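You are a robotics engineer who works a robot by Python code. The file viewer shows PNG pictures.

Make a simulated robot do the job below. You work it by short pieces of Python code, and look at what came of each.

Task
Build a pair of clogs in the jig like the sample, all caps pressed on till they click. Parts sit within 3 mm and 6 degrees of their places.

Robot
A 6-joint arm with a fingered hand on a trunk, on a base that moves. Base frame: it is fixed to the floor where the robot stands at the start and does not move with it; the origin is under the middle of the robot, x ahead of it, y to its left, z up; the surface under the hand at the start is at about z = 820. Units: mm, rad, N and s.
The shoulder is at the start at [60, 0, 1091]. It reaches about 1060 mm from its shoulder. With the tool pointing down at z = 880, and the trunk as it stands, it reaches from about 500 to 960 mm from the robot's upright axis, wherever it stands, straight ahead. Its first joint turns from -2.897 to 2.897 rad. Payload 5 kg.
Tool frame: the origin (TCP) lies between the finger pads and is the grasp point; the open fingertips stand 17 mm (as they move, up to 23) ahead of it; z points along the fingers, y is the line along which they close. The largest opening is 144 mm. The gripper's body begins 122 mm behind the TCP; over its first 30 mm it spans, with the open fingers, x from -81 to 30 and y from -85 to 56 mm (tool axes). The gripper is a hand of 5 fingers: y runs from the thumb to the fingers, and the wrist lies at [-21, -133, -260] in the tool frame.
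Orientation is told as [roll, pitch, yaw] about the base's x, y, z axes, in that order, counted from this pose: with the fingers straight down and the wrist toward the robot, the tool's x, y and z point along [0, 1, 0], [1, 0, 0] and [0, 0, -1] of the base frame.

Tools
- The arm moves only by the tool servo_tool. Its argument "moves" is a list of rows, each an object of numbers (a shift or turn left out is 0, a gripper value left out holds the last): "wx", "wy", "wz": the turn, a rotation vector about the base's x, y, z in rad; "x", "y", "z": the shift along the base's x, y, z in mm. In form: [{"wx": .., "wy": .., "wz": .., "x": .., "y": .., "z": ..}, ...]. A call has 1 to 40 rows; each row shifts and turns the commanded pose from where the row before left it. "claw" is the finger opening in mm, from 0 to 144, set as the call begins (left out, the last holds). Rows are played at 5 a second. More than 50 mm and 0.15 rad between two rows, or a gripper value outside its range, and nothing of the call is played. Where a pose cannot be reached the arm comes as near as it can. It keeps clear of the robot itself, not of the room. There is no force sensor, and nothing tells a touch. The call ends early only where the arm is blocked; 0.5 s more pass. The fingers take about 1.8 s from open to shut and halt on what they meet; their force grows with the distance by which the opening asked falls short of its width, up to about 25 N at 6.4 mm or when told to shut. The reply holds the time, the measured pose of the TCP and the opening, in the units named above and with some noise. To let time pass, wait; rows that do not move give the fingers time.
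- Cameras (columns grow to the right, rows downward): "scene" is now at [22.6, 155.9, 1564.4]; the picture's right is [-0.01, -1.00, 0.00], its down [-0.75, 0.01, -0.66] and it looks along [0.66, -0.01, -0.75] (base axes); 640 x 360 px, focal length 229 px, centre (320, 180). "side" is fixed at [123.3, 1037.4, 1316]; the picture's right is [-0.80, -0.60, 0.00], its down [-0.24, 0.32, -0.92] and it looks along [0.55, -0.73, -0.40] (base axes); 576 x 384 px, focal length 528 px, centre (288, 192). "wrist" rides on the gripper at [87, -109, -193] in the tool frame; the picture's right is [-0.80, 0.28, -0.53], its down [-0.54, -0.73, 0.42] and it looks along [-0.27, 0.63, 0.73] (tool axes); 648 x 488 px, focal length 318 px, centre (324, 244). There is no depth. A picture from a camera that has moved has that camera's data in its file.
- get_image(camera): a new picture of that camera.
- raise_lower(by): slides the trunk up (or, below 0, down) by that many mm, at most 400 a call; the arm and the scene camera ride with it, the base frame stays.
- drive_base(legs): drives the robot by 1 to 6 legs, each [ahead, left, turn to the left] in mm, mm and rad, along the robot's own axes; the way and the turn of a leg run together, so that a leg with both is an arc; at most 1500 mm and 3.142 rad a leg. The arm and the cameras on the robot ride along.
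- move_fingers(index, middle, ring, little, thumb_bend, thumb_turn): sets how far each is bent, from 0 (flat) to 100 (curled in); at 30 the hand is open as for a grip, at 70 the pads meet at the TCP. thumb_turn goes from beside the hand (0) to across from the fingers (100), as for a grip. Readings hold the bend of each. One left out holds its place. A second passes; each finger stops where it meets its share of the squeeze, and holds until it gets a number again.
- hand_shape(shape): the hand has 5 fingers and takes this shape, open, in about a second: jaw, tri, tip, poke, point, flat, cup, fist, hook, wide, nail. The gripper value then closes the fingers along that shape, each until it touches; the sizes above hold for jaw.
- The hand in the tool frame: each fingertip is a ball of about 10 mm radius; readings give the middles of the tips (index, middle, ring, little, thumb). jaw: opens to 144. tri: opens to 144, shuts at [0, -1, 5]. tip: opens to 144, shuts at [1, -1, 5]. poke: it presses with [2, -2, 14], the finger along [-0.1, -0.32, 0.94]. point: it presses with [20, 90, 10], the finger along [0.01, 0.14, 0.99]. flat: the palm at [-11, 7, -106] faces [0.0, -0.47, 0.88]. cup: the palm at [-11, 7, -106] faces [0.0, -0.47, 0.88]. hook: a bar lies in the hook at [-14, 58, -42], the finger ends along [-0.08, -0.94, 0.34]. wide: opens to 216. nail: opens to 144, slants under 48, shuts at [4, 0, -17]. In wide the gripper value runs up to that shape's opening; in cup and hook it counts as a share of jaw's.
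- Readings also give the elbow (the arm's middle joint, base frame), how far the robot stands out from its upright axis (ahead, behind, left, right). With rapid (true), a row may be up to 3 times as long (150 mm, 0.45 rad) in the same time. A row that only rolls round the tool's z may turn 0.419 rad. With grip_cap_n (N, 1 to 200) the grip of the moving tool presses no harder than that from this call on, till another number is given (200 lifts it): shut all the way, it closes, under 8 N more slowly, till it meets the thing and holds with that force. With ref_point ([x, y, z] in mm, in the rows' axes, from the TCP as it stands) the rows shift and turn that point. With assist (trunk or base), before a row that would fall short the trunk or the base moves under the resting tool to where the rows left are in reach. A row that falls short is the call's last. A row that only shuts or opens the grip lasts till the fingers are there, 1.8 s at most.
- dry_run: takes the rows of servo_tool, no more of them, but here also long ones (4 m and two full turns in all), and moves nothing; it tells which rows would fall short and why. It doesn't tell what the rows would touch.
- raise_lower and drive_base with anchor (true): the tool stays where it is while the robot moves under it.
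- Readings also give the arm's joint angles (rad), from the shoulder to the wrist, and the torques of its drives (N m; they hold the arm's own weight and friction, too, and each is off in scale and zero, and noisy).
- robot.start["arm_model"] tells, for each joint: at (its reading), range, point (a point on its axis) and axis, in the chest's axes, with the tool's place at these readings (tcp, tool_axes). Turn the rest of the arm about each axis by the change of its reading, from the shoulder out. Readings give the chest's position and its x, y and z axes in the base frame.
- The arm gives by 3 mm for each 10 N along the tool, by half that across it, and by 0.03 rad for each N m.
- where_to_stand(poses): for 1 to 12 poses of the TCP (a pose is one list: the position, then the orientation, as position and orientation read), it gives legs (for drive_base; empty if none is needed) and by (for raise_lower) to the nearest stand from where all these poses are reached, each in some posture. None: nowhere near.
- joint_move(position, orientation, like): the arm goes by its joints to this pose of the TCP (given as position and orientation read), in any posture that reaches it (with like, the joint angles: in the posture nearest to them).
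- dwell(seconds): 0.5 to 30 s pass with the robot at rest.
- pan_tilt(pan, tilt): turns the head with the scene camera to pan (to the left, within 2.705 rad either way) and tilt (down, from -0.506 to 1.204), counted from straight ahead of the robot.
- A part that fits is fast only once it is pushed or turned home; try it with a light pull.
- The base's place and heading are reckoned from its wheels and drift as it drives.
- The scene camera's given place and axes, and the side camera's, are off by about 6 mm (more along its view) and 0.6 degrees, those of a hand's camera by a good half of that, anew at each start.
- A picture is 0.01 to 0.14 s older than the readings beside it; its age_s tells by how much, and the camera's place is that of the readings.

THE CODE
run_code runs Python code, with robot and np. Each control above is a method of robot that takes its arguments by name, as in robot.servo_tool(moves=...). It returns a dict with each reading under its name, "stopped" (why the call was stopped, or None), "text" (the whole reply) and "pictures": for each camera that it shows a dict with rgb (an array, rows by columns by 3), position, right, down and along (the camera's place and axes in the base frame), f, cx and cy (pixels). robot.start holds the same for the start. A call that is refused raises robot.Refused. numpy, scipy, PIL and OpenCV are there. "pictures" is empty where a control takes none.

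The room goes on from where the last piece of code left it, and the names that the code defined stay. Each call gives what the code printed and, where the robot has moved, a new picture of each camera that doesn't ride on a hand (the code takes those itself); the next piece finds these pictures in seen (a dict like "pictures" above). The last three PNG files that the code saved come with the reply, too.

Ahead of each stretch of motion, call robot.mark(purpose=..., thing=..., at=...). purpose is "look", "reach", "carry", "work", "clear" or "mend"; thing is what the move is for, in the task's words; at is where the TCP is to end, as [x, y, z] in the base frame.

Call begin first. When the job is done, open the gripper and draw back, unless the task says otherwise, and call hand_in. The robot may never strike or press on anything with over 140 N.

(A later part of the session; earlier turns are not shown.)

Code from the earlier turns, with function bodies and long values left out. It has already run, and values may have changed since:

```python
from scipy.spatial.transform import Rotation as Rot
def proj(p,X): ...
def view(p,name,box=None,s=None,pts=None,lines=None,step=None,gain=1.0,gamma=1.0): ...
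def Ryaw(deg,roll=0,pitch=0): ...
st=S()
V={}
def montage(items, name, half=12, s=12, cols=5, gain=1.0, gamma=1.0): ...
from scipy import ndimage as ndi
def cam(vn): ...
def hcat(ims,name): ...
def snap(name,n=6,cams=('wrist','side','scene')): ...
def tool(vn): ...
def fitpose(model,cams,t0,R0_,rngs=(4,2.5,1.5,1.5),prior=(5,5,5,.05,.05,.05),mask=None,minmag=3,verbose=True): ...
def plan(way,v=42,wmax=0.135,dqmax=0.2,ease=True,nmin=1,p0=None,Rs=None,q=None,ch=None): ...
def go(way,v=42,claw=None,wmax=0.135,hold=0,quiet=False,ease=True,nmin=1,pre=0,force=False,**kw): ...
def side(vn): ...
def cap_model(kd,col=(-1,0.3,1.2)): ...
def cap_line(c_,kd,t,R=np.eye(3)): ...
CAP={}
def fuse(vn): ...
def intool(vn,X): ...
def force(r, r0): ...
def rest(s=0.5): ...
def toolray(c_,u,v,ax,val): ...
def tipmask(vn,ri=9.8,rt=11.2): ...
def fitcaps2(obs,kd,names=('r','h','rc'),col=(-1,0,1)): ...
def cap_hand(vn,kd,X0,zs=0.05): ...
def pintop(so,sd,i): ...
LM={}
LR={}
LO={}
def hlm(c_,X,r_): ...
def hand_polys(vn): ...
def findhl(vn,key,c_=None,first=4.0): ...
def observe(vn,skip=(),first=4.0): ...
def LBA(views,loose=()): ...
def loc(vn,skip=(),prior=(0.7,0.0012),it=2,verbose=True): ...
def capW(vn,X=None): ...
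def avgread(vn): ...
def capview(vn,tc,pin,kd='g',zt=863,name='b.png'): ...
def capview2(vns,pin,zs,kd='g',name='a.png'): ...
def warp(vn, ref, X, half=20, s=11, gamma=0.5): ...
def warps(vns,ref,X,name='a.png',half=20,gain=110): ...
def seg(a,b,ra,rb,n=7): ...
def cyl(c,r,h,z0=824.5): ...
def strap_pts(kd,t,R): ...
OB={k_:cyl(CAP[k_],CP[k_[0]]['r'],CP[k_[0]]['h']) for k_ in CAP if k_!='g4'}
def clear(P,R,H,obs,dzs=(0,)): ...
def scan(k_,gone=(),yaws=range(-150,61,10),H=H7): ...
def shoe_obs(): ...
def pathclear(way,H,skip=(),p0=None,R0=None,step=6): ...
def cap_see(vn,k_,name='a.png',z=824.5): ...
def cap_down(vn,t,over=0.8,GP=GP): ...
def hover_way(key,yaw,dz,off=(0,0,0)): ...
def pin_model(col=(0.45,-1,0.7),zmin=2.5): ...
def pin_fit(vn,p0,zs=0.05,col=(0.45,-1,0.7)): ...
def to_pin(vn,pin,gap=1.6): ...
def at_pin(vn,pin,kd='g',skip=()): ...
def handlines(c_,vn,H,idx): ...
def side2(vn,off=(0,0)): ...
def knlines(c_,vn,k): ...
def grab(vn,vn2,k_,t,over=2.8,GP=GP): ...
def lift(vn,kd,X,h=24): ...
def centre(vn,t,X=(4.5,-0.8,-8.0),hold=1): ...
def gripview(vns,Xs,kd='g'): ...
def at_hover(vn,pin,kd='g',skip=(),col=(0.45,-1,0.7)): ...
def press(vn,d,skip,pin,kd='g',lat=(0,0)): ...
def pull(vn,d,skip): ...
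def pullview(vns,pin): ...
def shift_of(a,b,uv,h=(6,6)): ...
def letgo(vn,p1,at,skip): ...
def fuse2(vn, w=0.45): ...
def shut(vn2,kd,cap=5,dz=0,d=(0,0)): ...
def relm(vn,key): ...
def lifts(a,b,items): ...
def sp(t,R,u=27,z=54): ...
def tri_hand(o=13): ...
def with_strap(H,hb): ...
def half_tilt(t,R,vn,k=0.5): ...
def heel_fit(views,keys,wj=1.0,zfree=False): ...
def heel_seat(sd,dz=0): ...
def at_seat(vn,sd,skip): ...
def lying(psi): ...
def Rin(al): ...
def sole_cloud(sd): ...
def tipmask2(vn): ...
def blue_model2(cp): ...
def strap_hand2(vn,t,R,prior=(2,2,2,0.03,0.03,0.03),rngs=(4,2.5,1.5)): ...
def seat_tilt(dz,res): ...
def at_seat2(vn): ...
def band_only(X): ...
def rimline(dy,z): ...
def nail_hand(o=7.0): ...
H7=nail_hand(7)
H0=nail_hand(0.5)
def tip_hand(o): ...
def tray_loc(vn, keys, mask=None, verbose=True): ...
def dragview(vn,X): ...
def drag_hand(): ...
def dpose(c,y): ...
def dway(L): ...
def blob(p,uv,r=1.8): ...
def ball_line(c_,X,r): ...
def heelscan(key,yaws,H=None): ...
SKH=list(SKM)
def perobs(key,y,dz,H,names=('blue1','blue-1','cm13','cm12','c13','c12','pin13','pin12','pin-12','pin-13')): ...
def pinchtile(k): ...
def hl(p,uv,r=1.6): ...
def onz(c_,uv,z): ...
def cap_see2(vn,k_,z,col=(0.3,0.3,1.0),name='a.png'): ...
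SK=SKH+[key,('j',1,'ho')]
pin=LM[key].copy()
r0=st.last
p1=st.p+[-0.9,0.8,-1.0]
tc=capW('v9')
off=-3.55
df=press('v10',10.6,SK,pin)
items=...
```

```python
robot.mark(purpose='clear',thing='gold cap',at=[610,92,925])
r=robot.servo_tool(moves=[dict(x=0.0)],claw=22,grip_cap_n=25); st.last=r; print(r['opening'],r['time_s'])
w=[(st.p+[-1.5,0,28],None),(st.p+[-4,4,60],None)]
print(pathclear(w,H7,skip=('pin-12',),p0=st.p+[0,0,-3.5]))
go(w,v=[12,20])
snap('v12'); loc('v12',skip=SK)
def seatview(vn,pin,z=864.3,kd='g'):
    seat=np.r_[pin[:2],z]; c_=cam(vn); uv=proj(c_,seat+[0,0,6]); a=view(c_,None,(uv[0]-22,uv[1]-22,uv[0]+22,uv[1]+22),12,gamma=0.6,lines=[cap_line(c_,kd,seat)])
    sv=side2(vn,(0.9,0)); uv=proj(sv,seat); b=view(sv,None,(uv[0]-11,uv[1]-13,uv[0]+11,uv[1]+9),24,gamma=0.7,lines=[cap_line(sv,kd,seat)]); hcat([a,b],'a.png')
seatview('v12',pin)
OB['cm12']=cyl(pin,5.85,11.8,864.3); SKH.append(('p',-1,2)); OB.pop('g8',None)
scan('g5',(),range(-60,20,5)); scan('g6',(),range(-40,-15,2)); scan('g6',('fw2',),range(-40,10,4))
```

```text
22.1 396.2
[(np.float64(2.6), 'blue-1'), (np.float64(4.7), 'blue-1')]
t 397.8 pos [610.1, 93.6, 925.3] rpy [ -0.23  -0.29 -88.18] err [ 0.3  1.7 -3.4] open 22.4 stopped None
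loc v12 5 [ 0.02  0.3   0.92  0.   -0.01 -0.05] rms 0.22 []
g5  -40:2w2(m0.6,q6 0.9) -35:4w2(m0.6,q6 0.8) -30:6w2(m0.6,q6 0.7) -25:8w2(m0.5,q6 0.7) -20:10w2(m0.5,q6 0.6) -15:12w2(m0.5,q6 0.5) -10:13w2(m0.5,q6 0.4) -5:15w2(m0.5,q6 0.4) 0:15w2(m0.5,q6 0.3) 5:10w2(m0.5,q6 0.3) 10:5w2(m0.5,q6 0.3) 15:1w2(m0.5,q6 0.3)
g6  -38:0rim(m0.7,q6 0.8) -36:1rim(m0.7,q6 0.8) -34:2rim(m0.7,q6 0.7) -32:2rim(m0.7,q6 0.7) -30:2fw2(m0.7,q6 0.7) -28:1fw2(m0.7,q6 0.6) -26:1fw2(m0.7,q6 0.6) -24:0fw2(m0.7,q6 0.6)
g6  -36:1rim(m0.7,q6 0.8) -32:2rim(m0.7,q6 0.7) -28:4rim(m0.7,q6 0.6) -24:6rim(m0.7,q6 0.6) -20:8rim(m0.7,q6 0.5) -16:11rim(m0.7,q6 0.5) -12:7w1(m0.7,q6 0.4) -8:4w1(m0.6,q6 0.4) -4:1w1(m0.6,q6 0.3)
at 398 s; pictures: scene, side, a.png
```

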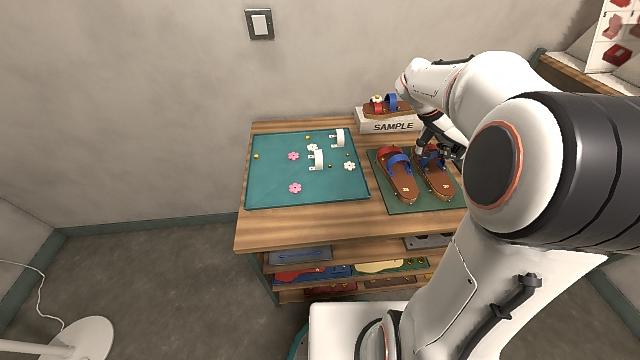

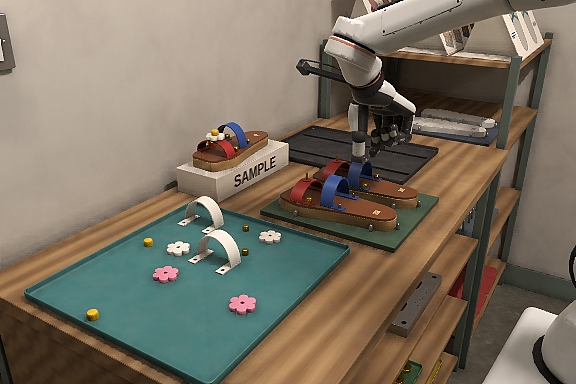

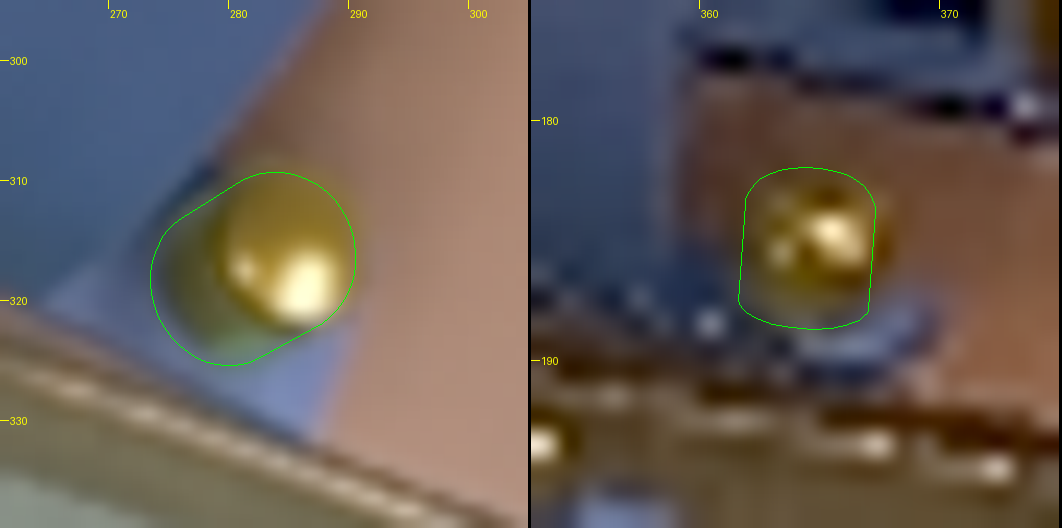

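```python
Rg=Ryaw(-24); Pg=CAP['g5']-Rg@np.array([4.3,-1.0,-8.0]); print(Pg)
offt=np.array([-0.5,0,3.0])
w=[(st.p+[8,50,4],Ryaw(-80)),(np.r_[Pg[:2]+[-6,-40],915],Ryaw(-30)),(np.r_[Pg[:2],885]+offt,Rg),(Pg+offt+[0,0,24],Rg)]
print(pathclear(w,H7),plan(w,[30,42,24,12])[3])
robot.mark(purpose='reach',thing='gold cap',at=list(map(float,Pg)))
go(w,v=[30,42,24,12],hold=1)
snap('w1v'); fuse2('w1v',0.2); t=cap_see('w1v','g5'); print(V['w1v']['read']['fingertips'])
montage([pinchtile(k)[:1]+((312,307),k) for k in ['s1','u1','v2','w1v']],'b.png',half=16,s=10,cols=4,gamma=0.6)
```

```text
[682.08 407.   816.5 ]
[(np.float64(26.6), 'blue-1'), (np.float64(20.7), 'blue1'), (np.float64(35.1), 'w2'), (np.float64(13.4), 'w2')] {'n': 15, 'err': np.float64(0.0), 'q6': np.float64(0.71), 'marg': np.float64(0.55), 'q': array([-0.33,  0.17,  2.01, -0.97,  0.71,  1.14])}
t 401.2 pos [682.4, 407.8, 841.4] rpy [ -0.46  -0.17 -24.06] err [ 0.8  0.8 -2.1] open 22.4 stopped None
fit [682.83 412.15 824.5 ] rpy [-0.  0.  0.] n 21 med px 0.08 sd [0.09 0.1  0.02 0.   0.   0.  ]
cap [682.83 412.15 824.5 ] in tool [ 4.02 -0.4  15.84] tool [681.57 408.47 840.38] cmd [681.58 407.   843.5 ]
[[4.3, 20.7, -15.5], [-13.4, -4.6, -66.7], [-35.7, -10.1, -78.5], [-53.2, -10.6, -88.3], [3.5, -21.9, -18.3]]
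at 401 s; pictures: scene, side, a.png, b.png
```

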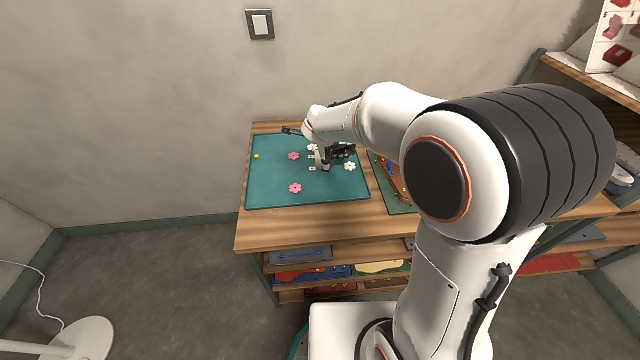

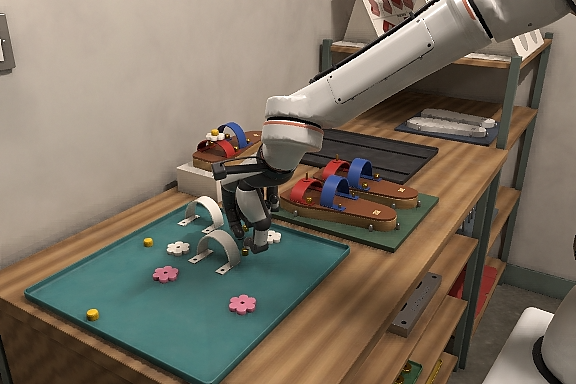

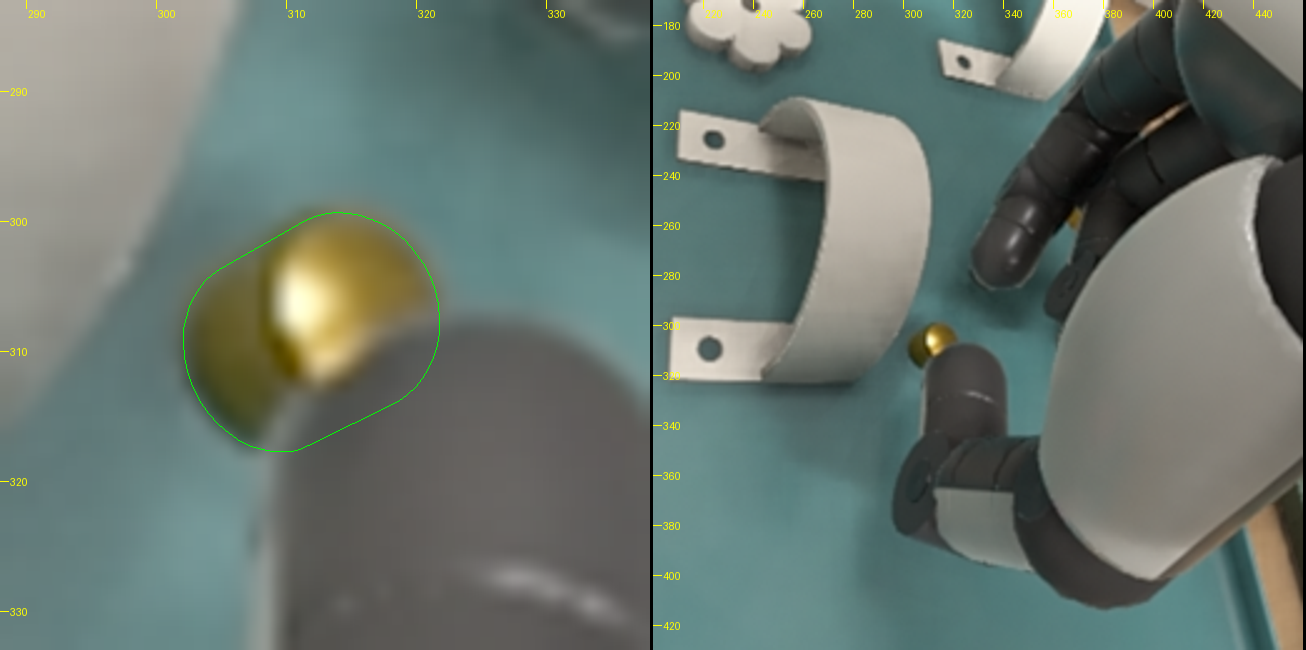

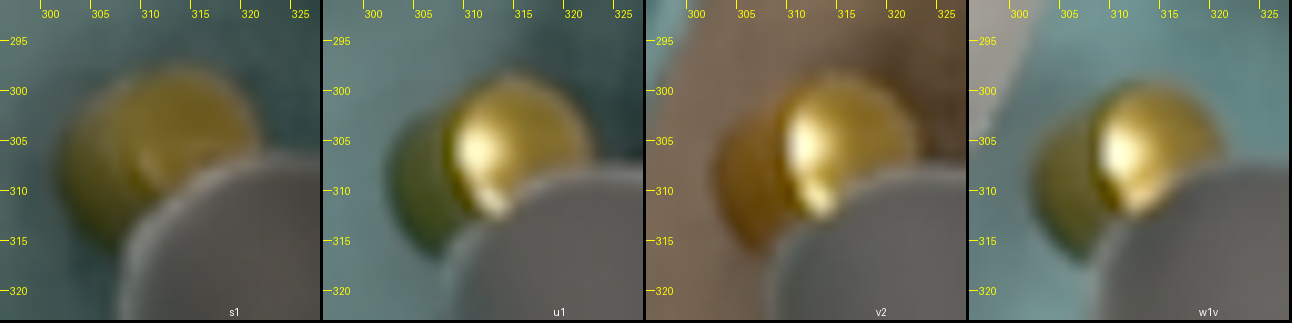

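```python
r0=st.last
centre('w1v',t,X=(4.15,-0.9,-8.3))
snap('w2v'); fuse('w2v'); t=cap_see('w2v','g5'); print(V['w2v']['read']['fingertips'], force(V['w2v']['read'],r0))
montage([pinchtile(k) for k in ['s2','u2','v3','w2v']],'b.png',half=19,s=9,cols=4,gamma=0.6)
```

```text
t 402.3 pos [683.0, 408.1, 817.7] rpy [ -0.29  -0.4  -24.01] err [ 1.   1.7 -1.7] open 22.6 stopped None
force (array([ 2.05, -0.68,  2.83]), 3.8360698817903103)
fit [681.3  412.63 824.5 ] rpy [-0.  0. -0.] n 24 med px 0.18 sd [0.09 0.14 0.03 0.   0.   0.  ]
cap [681.3  412.63 824.5 ] in tool [ 5.07 -2.39 -8.14] tool [681.45 406.96 816.4 ] cmd [681.97 406.45 819.36]
[[3.6, 20.4, -16.2], [-13.4, -4.6, -66.7], [-35.7, -10.1, -78.5], [-53.2, -10.6, -88.3], [3.5, -21.9, -18.3]] (array([ 2.05, -0.68,  2.83]), 3.8360698817903103)
at 402 s; pictures: scene, side, a.png, b.png
```

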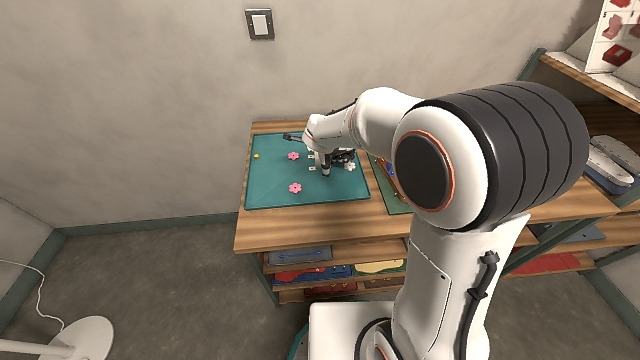

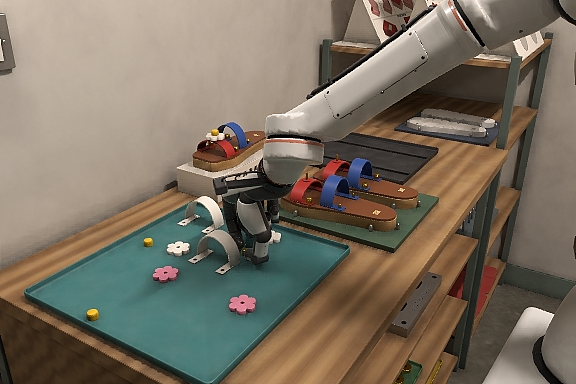

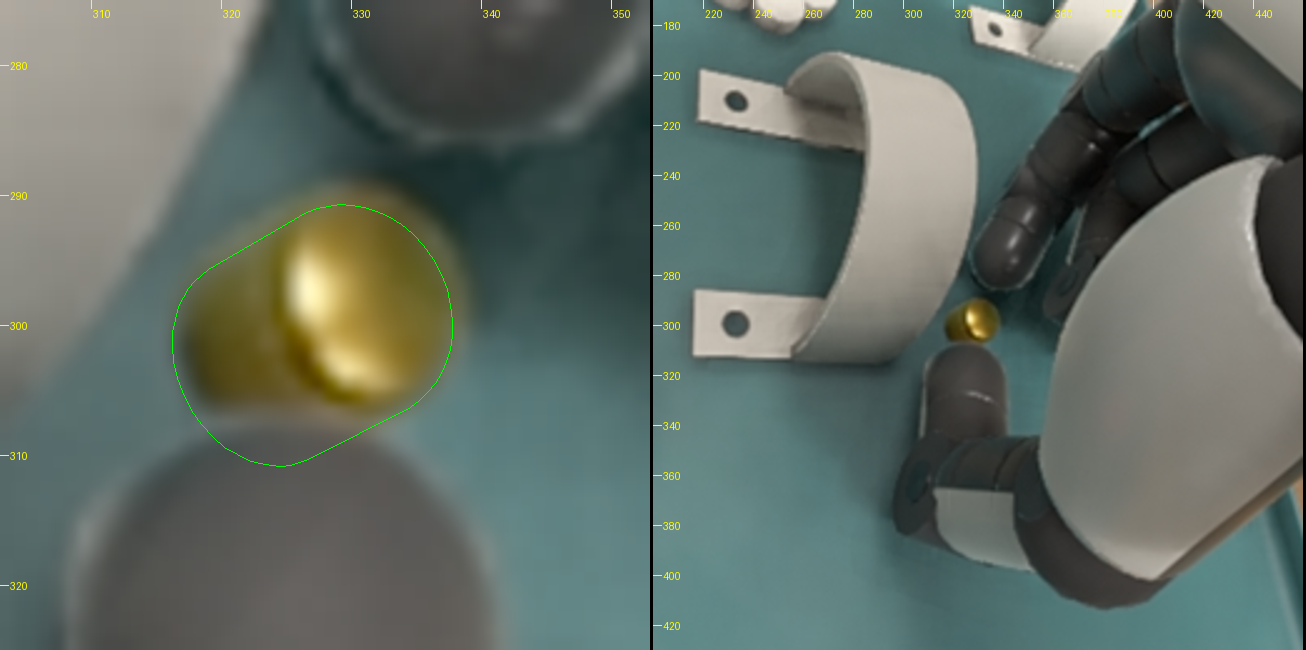

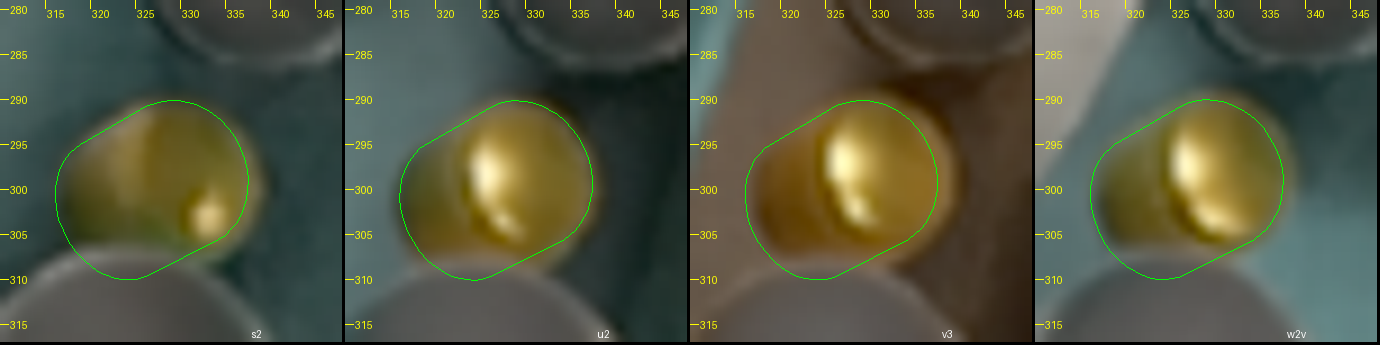

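```python
r=go([(st.p+st.R[:,0]*0.6+[0,0,-0.1],None)],claw=0,grip_cap_n=5,hold=4)
snap('w3v'); fuse('w3v'); print(V['w3v']['read']['fingertips'],force(V['w3v']['read'],r0))
montage([pinchtile(k) for k in ['i7','k2','s3','u3','l1','l8','v4','w3v']],'b.png',half=19,s=9,cols=4,gamma=0.6)
```

```text
t 404.4 pos [682.3, 408.1, 816.5] rpy [ -0.4   -0.4  -24.01] err [ 0.1  1.1 -2.8] open 10.2 stopped None
[[5.2, 13.7, -16.9], [-11.9, -3.7, -79.4], [-35.4, -8.5, -89.7], [-52.1, -9.4, -97.6], [2.7, -15.9, -18.8]] (array([0.44, 0.71, 3.91]), 4.289543873403245)
at 404 s; pictures: scene, side, b.png
```

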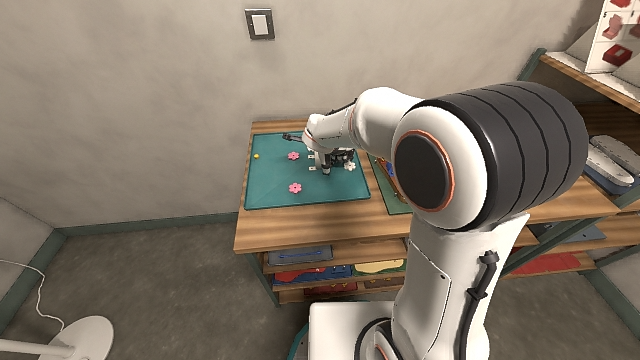

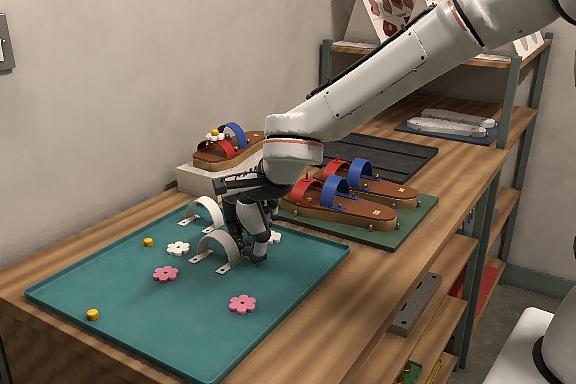

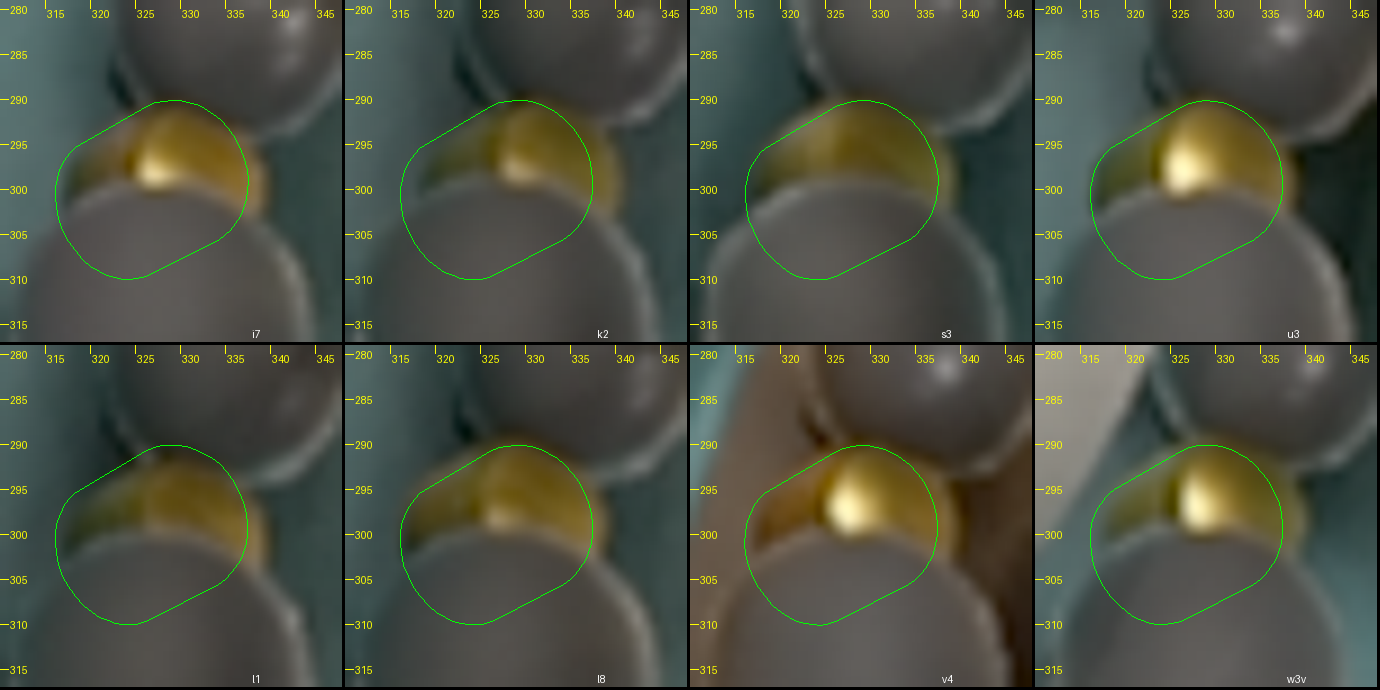

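```python
robot.mark(purpose='carry',thing='gold cap',at=[608,146,857])
r=go([(st.p+[0,0,10],None)],v=5,ease=False); snap('w4v'); fuse('w4v')
r=go([(st.p+[0,0,18],None)],v=4.5,ease=False); snap('w5v'); fuse('w5v')
montage([pinchtile(k) for k in ['k3','s4','u4','v6','w3v','w4v','w5v','s5']],'b.png',half=19,s=9,cols=4,gamma=0.6)
Xc=np.array([4.7,-1.2,-7.4]); OB.pop('g5',None)
key=('p',1,3); heelscan(key,range(-94,-72,3))
for y in(-88,-85,-82): print(y,perobs(key,y,-9,H0),perobs(key,y,-4,H7))
```

```text
t 405.3 pos [682.5, 407.2, 826.3] rpy [ -0.34  -0.29 -24.01] err [ 0.3  0.2 -3. ] open 8.5 stopped None
t 406.4 pos [682.9, 407.8, 842.8] rpy [ -0.34  -0.29 -24.01] err [ 0.7  0.8 -4.5] open 9.2 stopped None
-94 [(np.float64(-4.4), 'blue1', -9), (np.float64(-4.2), 'blue1', -9)] (np.float64(0.65), array([ 0.03,  0.2 ,  1.91, -1.1 ,  1.38,  1.55]))
-91 [(np.float64(-1.9), 'blue1', -9), (np.float64(-1.7), 'blue1', -9)] (np.float64(0.63), array([ 0.04,  0.18,  1.94, -1.1 ,  1.34,  1.53]))
-88 [(np.float64(0.5), 'blue1', -9), (np.float64(-1.0), 'cm12', -9)] (np.float64(0.61), array([ 0.04,  0.16,  1.96, -1.1 ,  1.29,  1.51]))
-85 [(np.float64(-1.0), 'blue-1', -9), (np.float64(-1.0), 'cm12', -9)] (np.float64(0.59), array([ 0.04,  0.14,  1.98, -1.1 ,  1.25,  1.49]))
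-82 [(np.float64(-4.0), 'blue-1', -9), (np.float64(-3.8), 'blue-1', -9)] (np.float64(0.56), array([ 0.05,  0.13,  2.  , -1.09,  1.2 ,  1.46]))
-79 [(np.float64(-7.1), 'blue-1', -9), (np.float64(-6.7), 'blue-1', -9)] (np.float64(0.54), array([ 0.06,  0.11,  2.02, -1.09,  1.16,  1.44]))
-76 [(np.float64(-9.6), 'blue-1', -9), (np.float64(-9.0), 'blue-1', -9)] (np.float64(0.52), array([ 0.06,  0.09,  2.04, -1.08,  1.11,  1.41]))
-73 [(np.float64(-8.8), 'blue-1', -9), (np.float64(-9.2), 'blue-1', -9)] (np.float64(0.51), array([ 0.07,  0.08,  2.06, -1.08,  1.07,  1.38]))
-88 {'blue1': 0.5, 'blue-1': 2.2, 'cm12': 1.6, 'pin13': 1.5, 'pin12': 7.6, 'pin-12': 6.8} {'blue1': 0.9, 'blue-1': 2.5, 'cm12': 2.3, 'pin13': 9.0, 'pin12': 9.2, 'pin-12': 7.8}
-85 {'blue1': 1.0, 'blue-1': -1.0, 'cm12': 1.7, 'pin13': 1.5, 'pin12': 8.1, 'pin-12': 7.0} {'blue1': 3.5, 'blue-1': -0.7, 'cm12': 2.4, 'pin13': 9.0, 'pin12': 9.5, 'pin-12': 7.8}
-82 {'blue1': 1.1, 'blue-1': -4.0, 'cm12': 1.9, 'pin13': 1.5, 'pin12': 8.7, 'pin-12': 7.4} {'blue1': 6.1, 'blue-1': -3.9, 'cm12': 2.6, 'pin13': 9.0, 'pin-12': 8.2}
at 406 s; pictures: scene, side, b.png
```

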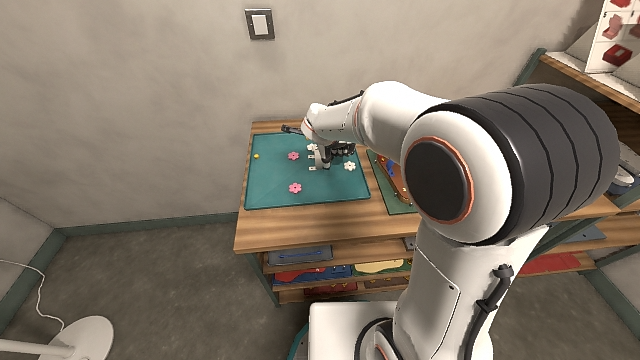

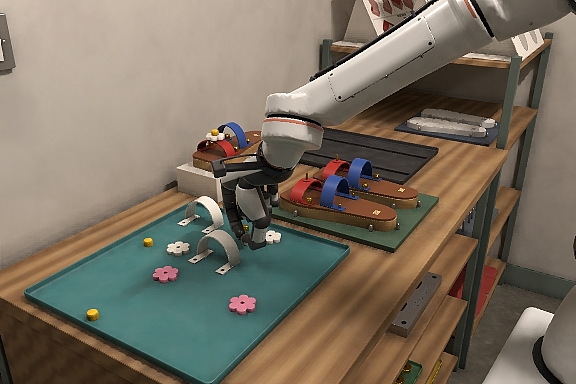

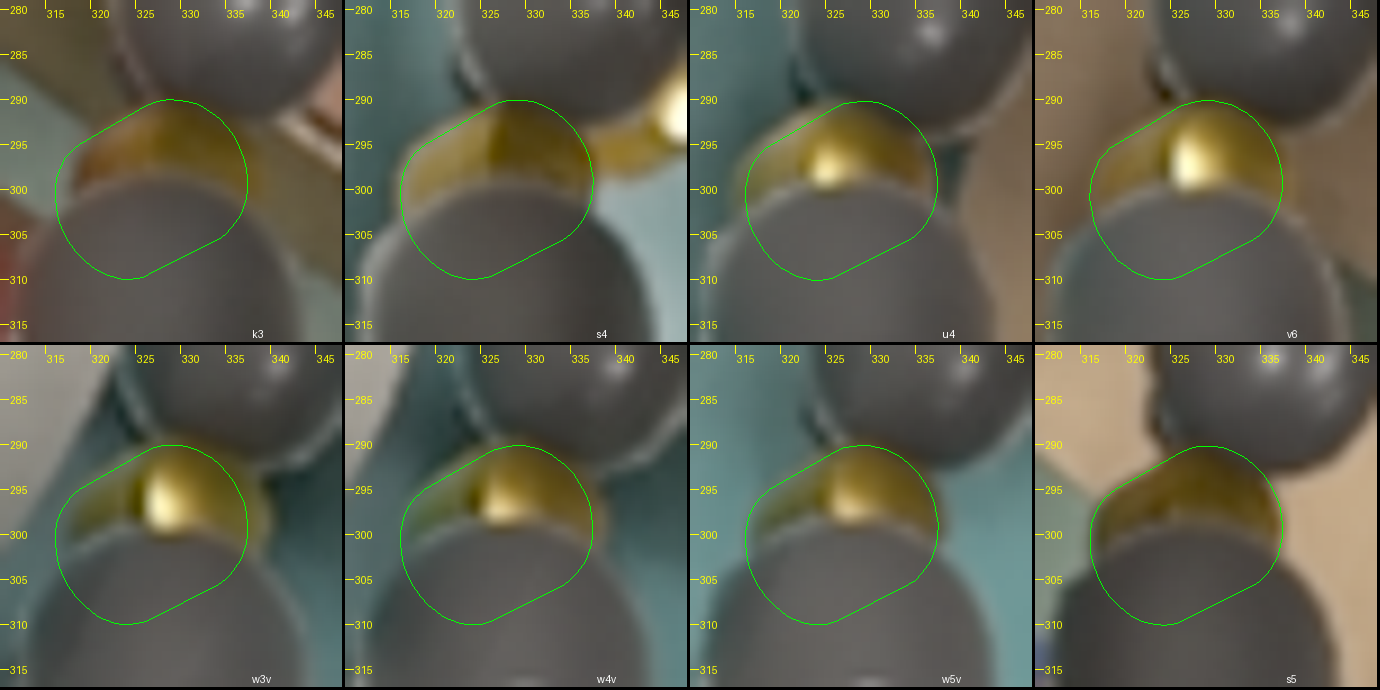

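```python
Xc=np.array([4.6,-1.0,-7.5])
def Rlean(y,a,b):
    # a: top of the hand toward tool -x; b: index side up
    return Ryaw(y)@Rot.from_rotvec([np.radians(-b),np.radians(a),0]).as_matrix()
R=Rlean(-88,3,1.5); print(R@np.array([0,0,-100]),R@np.array([0,100,0]))
def perobsR(key,R,dz,H,names=('blue1','blue-1','cm13','cm12','c13','c12','pin13','pin12','pin-12','pin-13','sole1','sole-1')):
    P=LM[key]+[0,0,2+dz]-R@Xc; return {n:round(float(clear(P,R,H,{n:OB[n]})[0]),1) for n in names if n in OB and clear(P,R,H,{n:OB[n]})[0]<6}
for y in(-89,-88,-87,-86):
  for a,b in((0,0),(3,1.5),(4,2)):
    R=Rlean(y,a,b); print(y,a,b,perobsR(key,R,-9,H0),perobsR(key,R,5,H0),perobsR(key,R,-3,H7))
```

```text
[-5.32  2.43 99.83] [  3.42 -99.91   2.62]
-89 0 0 {'blue1': -0.4, 'blue-1': 3.1, 'cm12': 1.7, 'pin13': 1.7, 'sole1': 1.8} {'blue1': 0.6} {'blue1': 0.0, 'blue-1': 3.6, 'cm12': 3.3}
-89 3 1.5 {'blue1': 0.9, 'blue-1': 5.1, 'cm12': 3.2, 'pin13': 1.9, 'pin12': 5.9, 'sole1': 1.3} {'blue1': 2.3} {'blue1': 1.9, 'blue-1': 5.6, 'cm12': 4.6}
-89 4 2 {'blue1': 1.0, 'blue-1': 5.8, 'cm12': 3.7, 'pin13': 2.0, 'pin12': 5.5, 'sole1': 1.2} {'blue1': 2.7} {'blue1': 2.5, 'cm12': 5.0}
-88 0 0 {'blue1': 0.4, 'blue-1': 2.0, 'cm12': 1.6, 'pin13': 1.7, 'sole1': 1.8} {'blue1': 1.4, 'blue-1': 5.3} {'blue1': 0.9, 'blue-1': 2.5, 'cm12': 3.2}
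-88 3 1.5 {'blue1': 0.9, 'blue-1': 4.0, 'cm12': 3.1, 'pin13': 1.9, 'sole1': 1.3} {'blue1': 3.1} {'blue1': 2.7, 'blue-1': 4.6, 'cm12': 4.5}
-88 4 2 {'blue1': 1.0, 'blue-1': 4.8, 'cm12': 3.6, 'pin13': 2.0, 'pin12': 5.6, 'sole1': 1.2} {'blue1': 3.6} {'blue1': 3.4, 'blue-1': 5.3, 'cm12': 4.9}
-87 0 0 {'blue1': 0.8, 'blue-1': 1.0, 'cm12': 1.6, 'pin13': 1.7, 'sole1': 1.8} {'blue1': 2.2, 'blue-1': 4.5} {'blue1': 1.7, 'blue-1': 1.4, 'cm12': 3.1}
-87 3 1.5 {'blue1': 0.9, 'blue-1': 3.0, 'cm12': 3.0, 'pin13': 1.9, 'sole1': 1.4} {'blue1': 3.9} {'blue1': 3.6, 'blue-1': 3.5, 'cm12': 4.4}
-87 4 2 {'blue1': 1.0, 'blue-1': 3.8, 'cm12': 3.5, 'pin13': 2.0, 'pin12': 5.8, 'sole1': 1.2} {'blue1': 4.4} {'blue1': 4.3, 'blue-1': 4.3, 'cm12': 4.8}
-86 0 0 {'blue1': 0.8, 'blue-1': -0.0, 'cm12': 1.7, 'pin13': 1.7, 'sole1': 1.8} {'blue1': 3.1, 'blue-1': 3.7} {'blue1': 2.6, 'blue-1': 0.4, 'cm12': 3.1}
-86 3 1.5 {'blue1': 1.0, 'blue-1': 2.0, 'cm12': 3.0, 'pin13': 1.9, 'sole1': 1.4} {'blue1': 4.8} {'blue1': 4.5, 'blue-1': 2.5, 'cm12': 4.3}
-86 4 2 {'blue1': 1.0, 'blue-1': 2.8, 'cm12': 3.4, 'pin13': 2.0, 'sole1': 1.3} {'blue1': 5.3} {'blue1': 5.2, 'blue-1': 3.2, 'cm12': 4.7}
at 406 s; pictures: none, as the robot has not moved
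```

```python
Rh=Rlean(-87,3,1.5); Ph=LM[key]+[0,0,2+26]-Rh@Xc
w=[(st.p+[0,-6,45],Ryaw(-26)),(st.p+[-15,-45,80],Ryaw(-40)),(np.r_[Ph[:2]+[2,30],928],Rh),(np.r_[Ph[:2]+[-1,0],922],Rh),(Ph+[0,0,3],Rh)]
print(pathclear(w,H0),plan(w,[16,24,30,18,10])[3])
go(w,v=[16,24,30,18,10],wmax=0.11,hold=1)
pin=LM[key].copy(); SK=SKH+[key,('j',1,'ho')]
pf=at_hover('w6v',pin,skip=SK,col=(-1,-0.4,0.7))
c_=cam('w6v'); print(findhl('w6v',key),proj(c_,hlm(c_,LM[key],LR[key])))
for k_ in LO['w6v']: print(k_,np.round(LO['w6v'][k_]-proj(c_,hlm(c_,LM[k_],LR[k_])),2))
```

```text
[(np.float64(13.3), 'w2'), (np.float64(41.2), 'w2'), (np.float64(20.9), 'blue1'), (np.float64(20.6), 'blue1'), (np.float64(3.5), 'blue1')] {'n': 18, 'err': np.float64(0.0), 'q6': np.float64(0.71), 'marg': np.float64(0.56), 'q': array([ 0.03,  0.09,  1.98, -1.13,  1.29,  1.52])}
t 410.6 pos [607.7, 146.1, 890.3] rpy [  2.58  -1.49 -87.15] err [-1.2  0.3 -3.9] open 5.8 stopped None
loc w6v 4 [-0.07  1.16 -0.05  0.01 -0.01  0.01] rms 0.27 []
fit [612.93 151.92 897.54] rpy [-0. -0.  0.] n 8 med px 0.1 sd [0.14 0.43 0.03 0.   0.   0.  ]
cap in tool [ 6.14 -3.92 -7.51] open 5.8
fit [613.   147.19 862.88] rpy [0. 0. 0.] n 0 med px nan sd [1.5  1.5  0.03 0.   0.   0.  ]
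pin fit - map [0. 0. 0.] cap-pin [-1.47  1.74 24.66]
None [306.58 310.04]
('p', 1, 2) [ 0.07 -0.07]
('j', 1, 'fo') [-0.11  0.03]
('j', -1, 'toe') [0.46 0.42]
('j', -1, 'fi') [-0.32 -0.28]
at 411 s; pictures: scene, side, a.png
```

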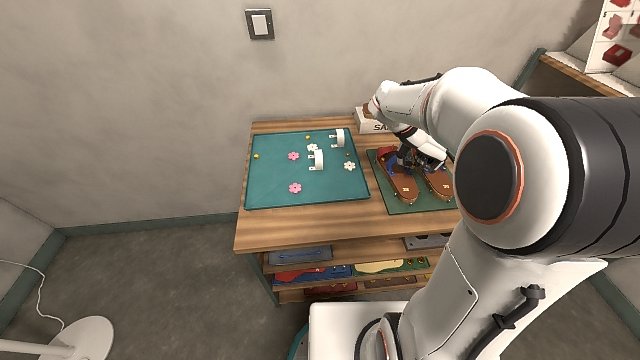

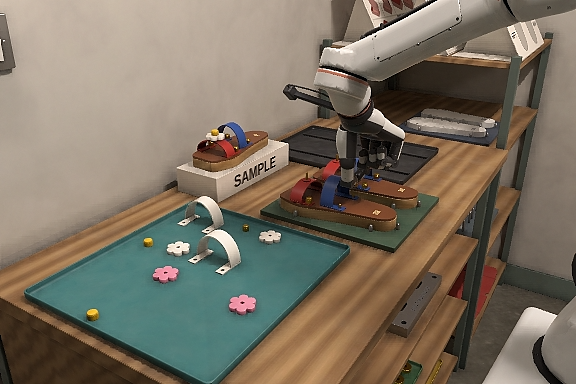

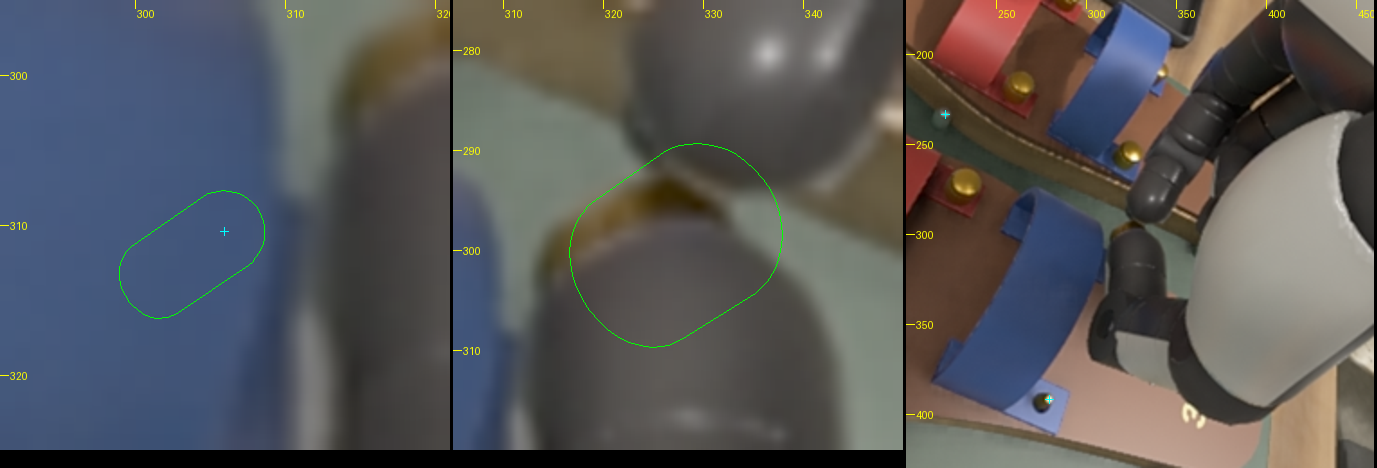

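```python
c_=cam('w6v'); T_,R_=tool('w6v'); print(V['w6v']['read']['fingertips'])
Xs=[np.array([4.6,-1.0,-7.5]),np.array([4.6,-1.0,-2.8])]
a=view(c_,None,(303,278,348,318),14,gamma=0.55,lines=[cap_line(c_,'g',T_+R_@X) for X in Xs])
sv=side2('w6v',(0.9,0)); uv=proj(sv,T_+R_@Xs[0]); b=view(sv,None,(uv[0]-14,uv[1]-16,uv[0]+14,uv[1]+12),20,gamma=0.6,lines=[cap_line(sv,'g',T_+R_@X) for X in Xs]+[cap_line(sv,'pin',pin-[0,0,8])],step=5)
hcat([a,b],'a.png')
a=view(c_,None,(303,278,348,318),14,gamma=0.55); b=view(sv,None,(uv[0]-14,uv[1]-16,uv[0]+14,uv[1]+12),20,gamma=0.6,step=5); hcat([a,b],'b.png')
p=V['w6v_scene']; uv=proj(p,T_+R_@Xs[0])+[1.6,0.5]; view(p,'c.png',(uv[0]-14,uv[1]-14,uv[0]+14,uv[1]+14),24,gamma=0.6,step=5,pts=[uv])
```

```text
[[5.2, 12.8, -16.0], [-11.7, -4.9, -77.7], [-36.2, -7.8, -86.8], [-51.2, -10.9, -95.0], [3.4, -14.5, -17.6]]
at 411 s; pictures: a.png, b.png, c.png
```

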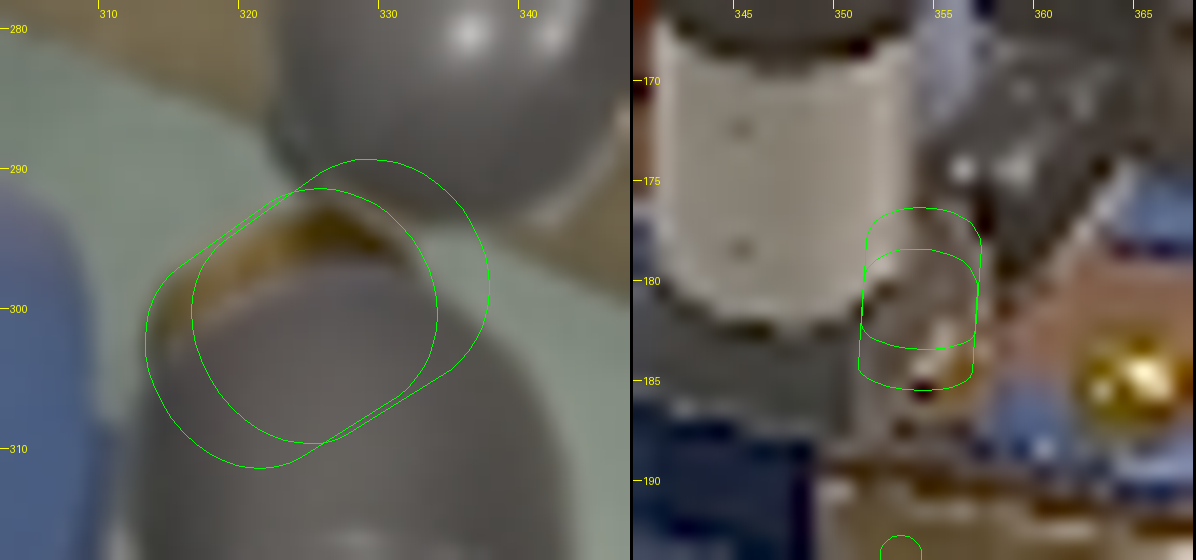

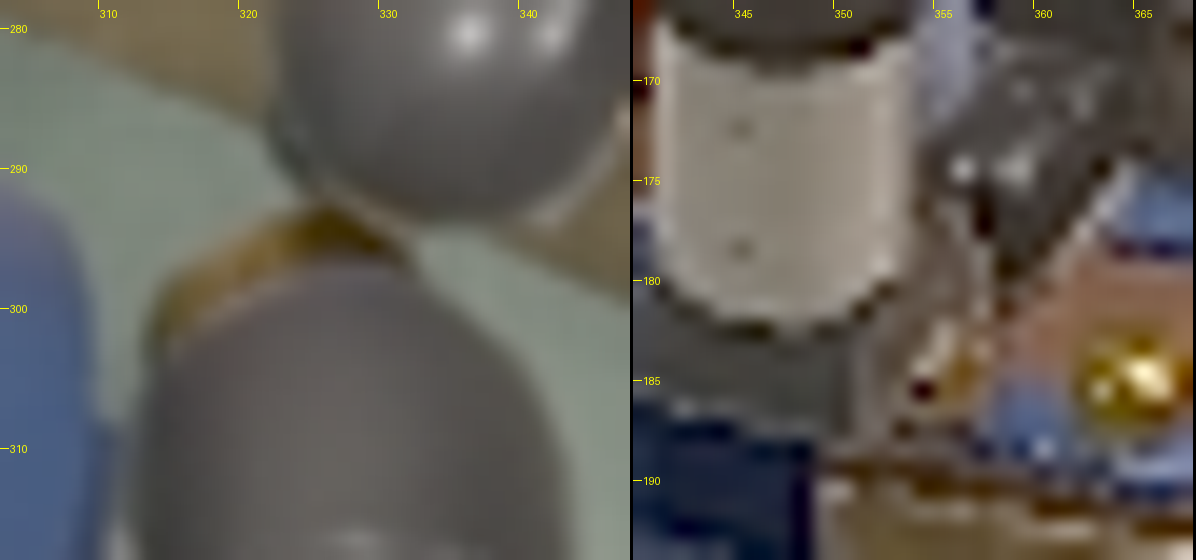

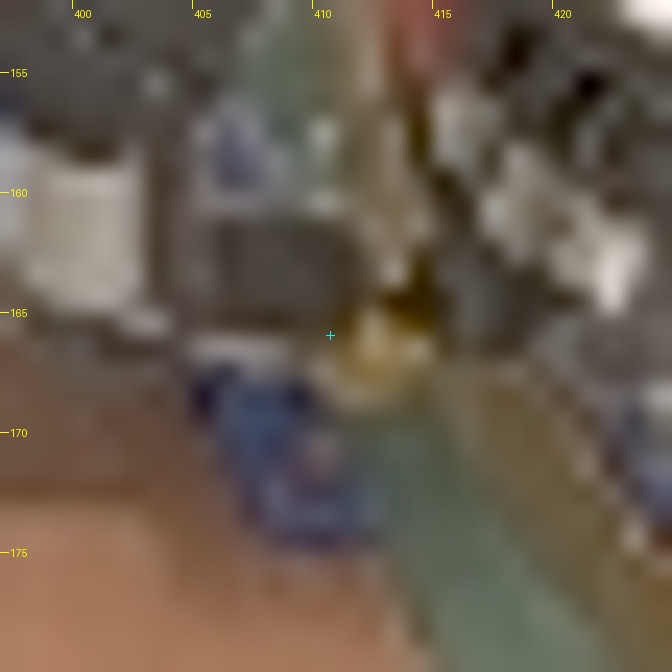

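```python
c_=cam('w6v'); T_,R_=tool('w6v')
g=np.array(c_['rgb'],float)
# yellowness edge along rays
Y=ndi.gaussian_filter((g[...,0]-g[...,2])/(g.sum(2)+30),0.4)
im=np.clip((Y+0.02)*900,0,255)
q=dict(c_); q['rgb']=np.dstack([im]*3)
for X in ([4.6,-1,-2.0],):
    view(q,'a.png',(303,278,348,318),20,lines=[cap_line(c_,'g',T_+R_@np.array(X),R_@np.diag([1,-1,-1.]))],step=5)
for y0 in(-1.0,):
  for z0 in(-3,-2,-1):
    t,_=fitpose(cap_model('g',(-1,0,1)),[c_],T_+R_@np.array([4.6,y0,z0]),R_@np.diag([1,-1,-1.]),mask=tipmask('w6v',9,10.5),prior=(3,3,0.05,1e-4,1e-4,1e-4),rngs=(2.5,1.8,1.2),minmag=2.0,verbose=False); print(z0,intool('w6v',t))
# same for the earlier picture, as a reference
c2=cam('w5v'); T2,R2=tool('w5v')
t,_=fitpose(cap_model('g',(-1,0,1)),[c2],T2+R2@Xc,R2@np.diag([1,-1,-1.]),mask=tipmask('w5v',9,10.5),prior=(3,3,0.05,1e-4,1e-4,1e-4),rngs=(2.5,1.8,1.2),minmag=2.0,verbose=False); print('ref',intool('w5v',t))
g=np.array(c2['rgb'],float); Y=ndi.gaussian_filter((g[...,0]-g[...,2])/(g.sum(2)+30),0.4); q=dict(c2); q['rgb']=np.dstack([np.clip((Y+0.12)*700,0,255)]*3)
view(q,'b.png',(303,278,348,318),20,lines=[cap_line(c2,'g',T2+R2@Xc)],step=5)
```

```text
-3 [ 4.39 -0.97 -3.01]
-2 [ 4.   -0.4  -2.01]
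-1 [ 3.59  0.24 -1.01]
ref [ 4.54 -1.27 -7.5 ]
at 411 s; pictures: a.png, b.png
```

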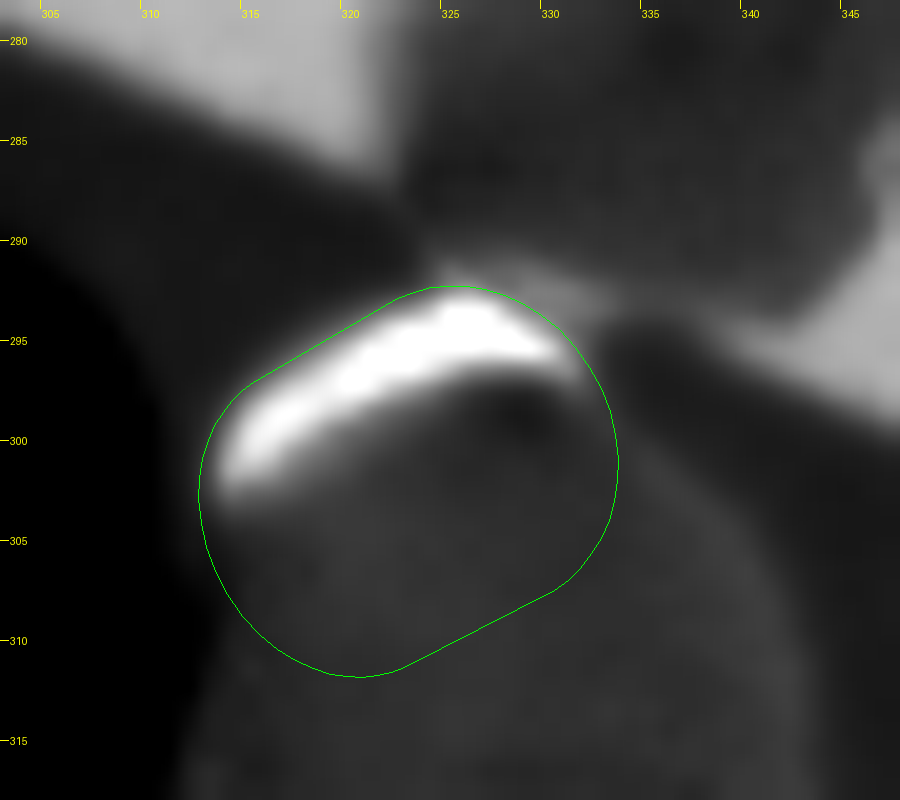

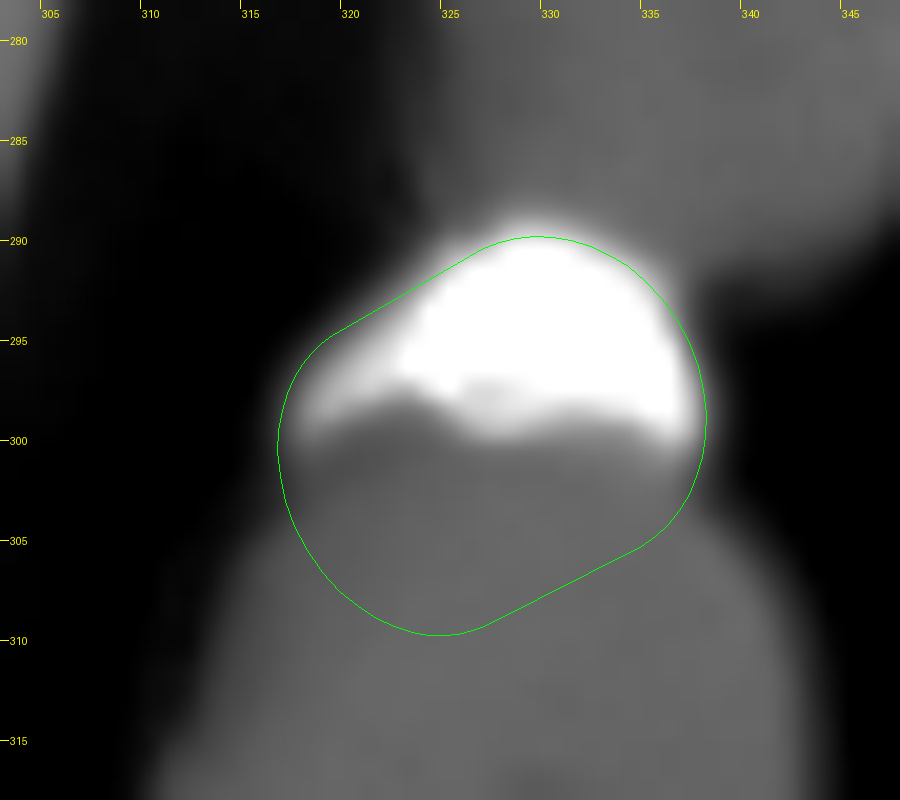

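```python
Xc=np.array([4.5,-1.1,-2.8]); r0=st.last
d=pin+[0,0,2+1.5]-capW('w6v'); print(d); d[:2]*=0.75
go([(st.p+[d[0],d[1],d[2]*0.5],None),(st.p+d,None)],v=6,hold=0)
snap('w7v',n=3); loc('w7v',skip=SK); tc=capW('w7v'); print('cap-pin',tc-pin-[0,0,2],V['w7v']['read']['opening'],list(LO['w7v']))
c_=cam('w7v'); T_,R_=tool('w7v')
a=view(c_,None,(303,278,348,318),14,gamma=0.55,lines=[cap_line(c_,'g',tc,R_@np.diag([1,-1,-1.])),cap_line(c_,'pin',pin-[0,0,8])])
sv=side2('w7v',(0.9,0)); uv=proj(sv,tc); b=view(sv,None,(uv[0]-14,uv[1]-16,uv[0]+14,uv[1]+12),20,gamma=0.6,lines=[cap_line(sv,'g',tc),cap_line(sv,'pin',pin-[0,0,8])],step=5)
hcat([a,b],'a.png')
```

```text
[  1.35  -1.72 -18.46]
t 411.9 pos [609.6, 146.5, 871.8] rpy [  2.58  -1.49 -87.15] err [-0.3  2.  -3.9] open 5.8 stopped None
loc w7v 3 [ 0.22  0.17  0.37 -0.   -0.01  0.03] rms 0.11 []
cap-pin [-0.6   0.27  1.39] 5.8 [('p', 1, 2), ('j', -1, 'toe'), ('j', -1, 'fi')]
at 412 s; pictures: scene, side, a.png
```

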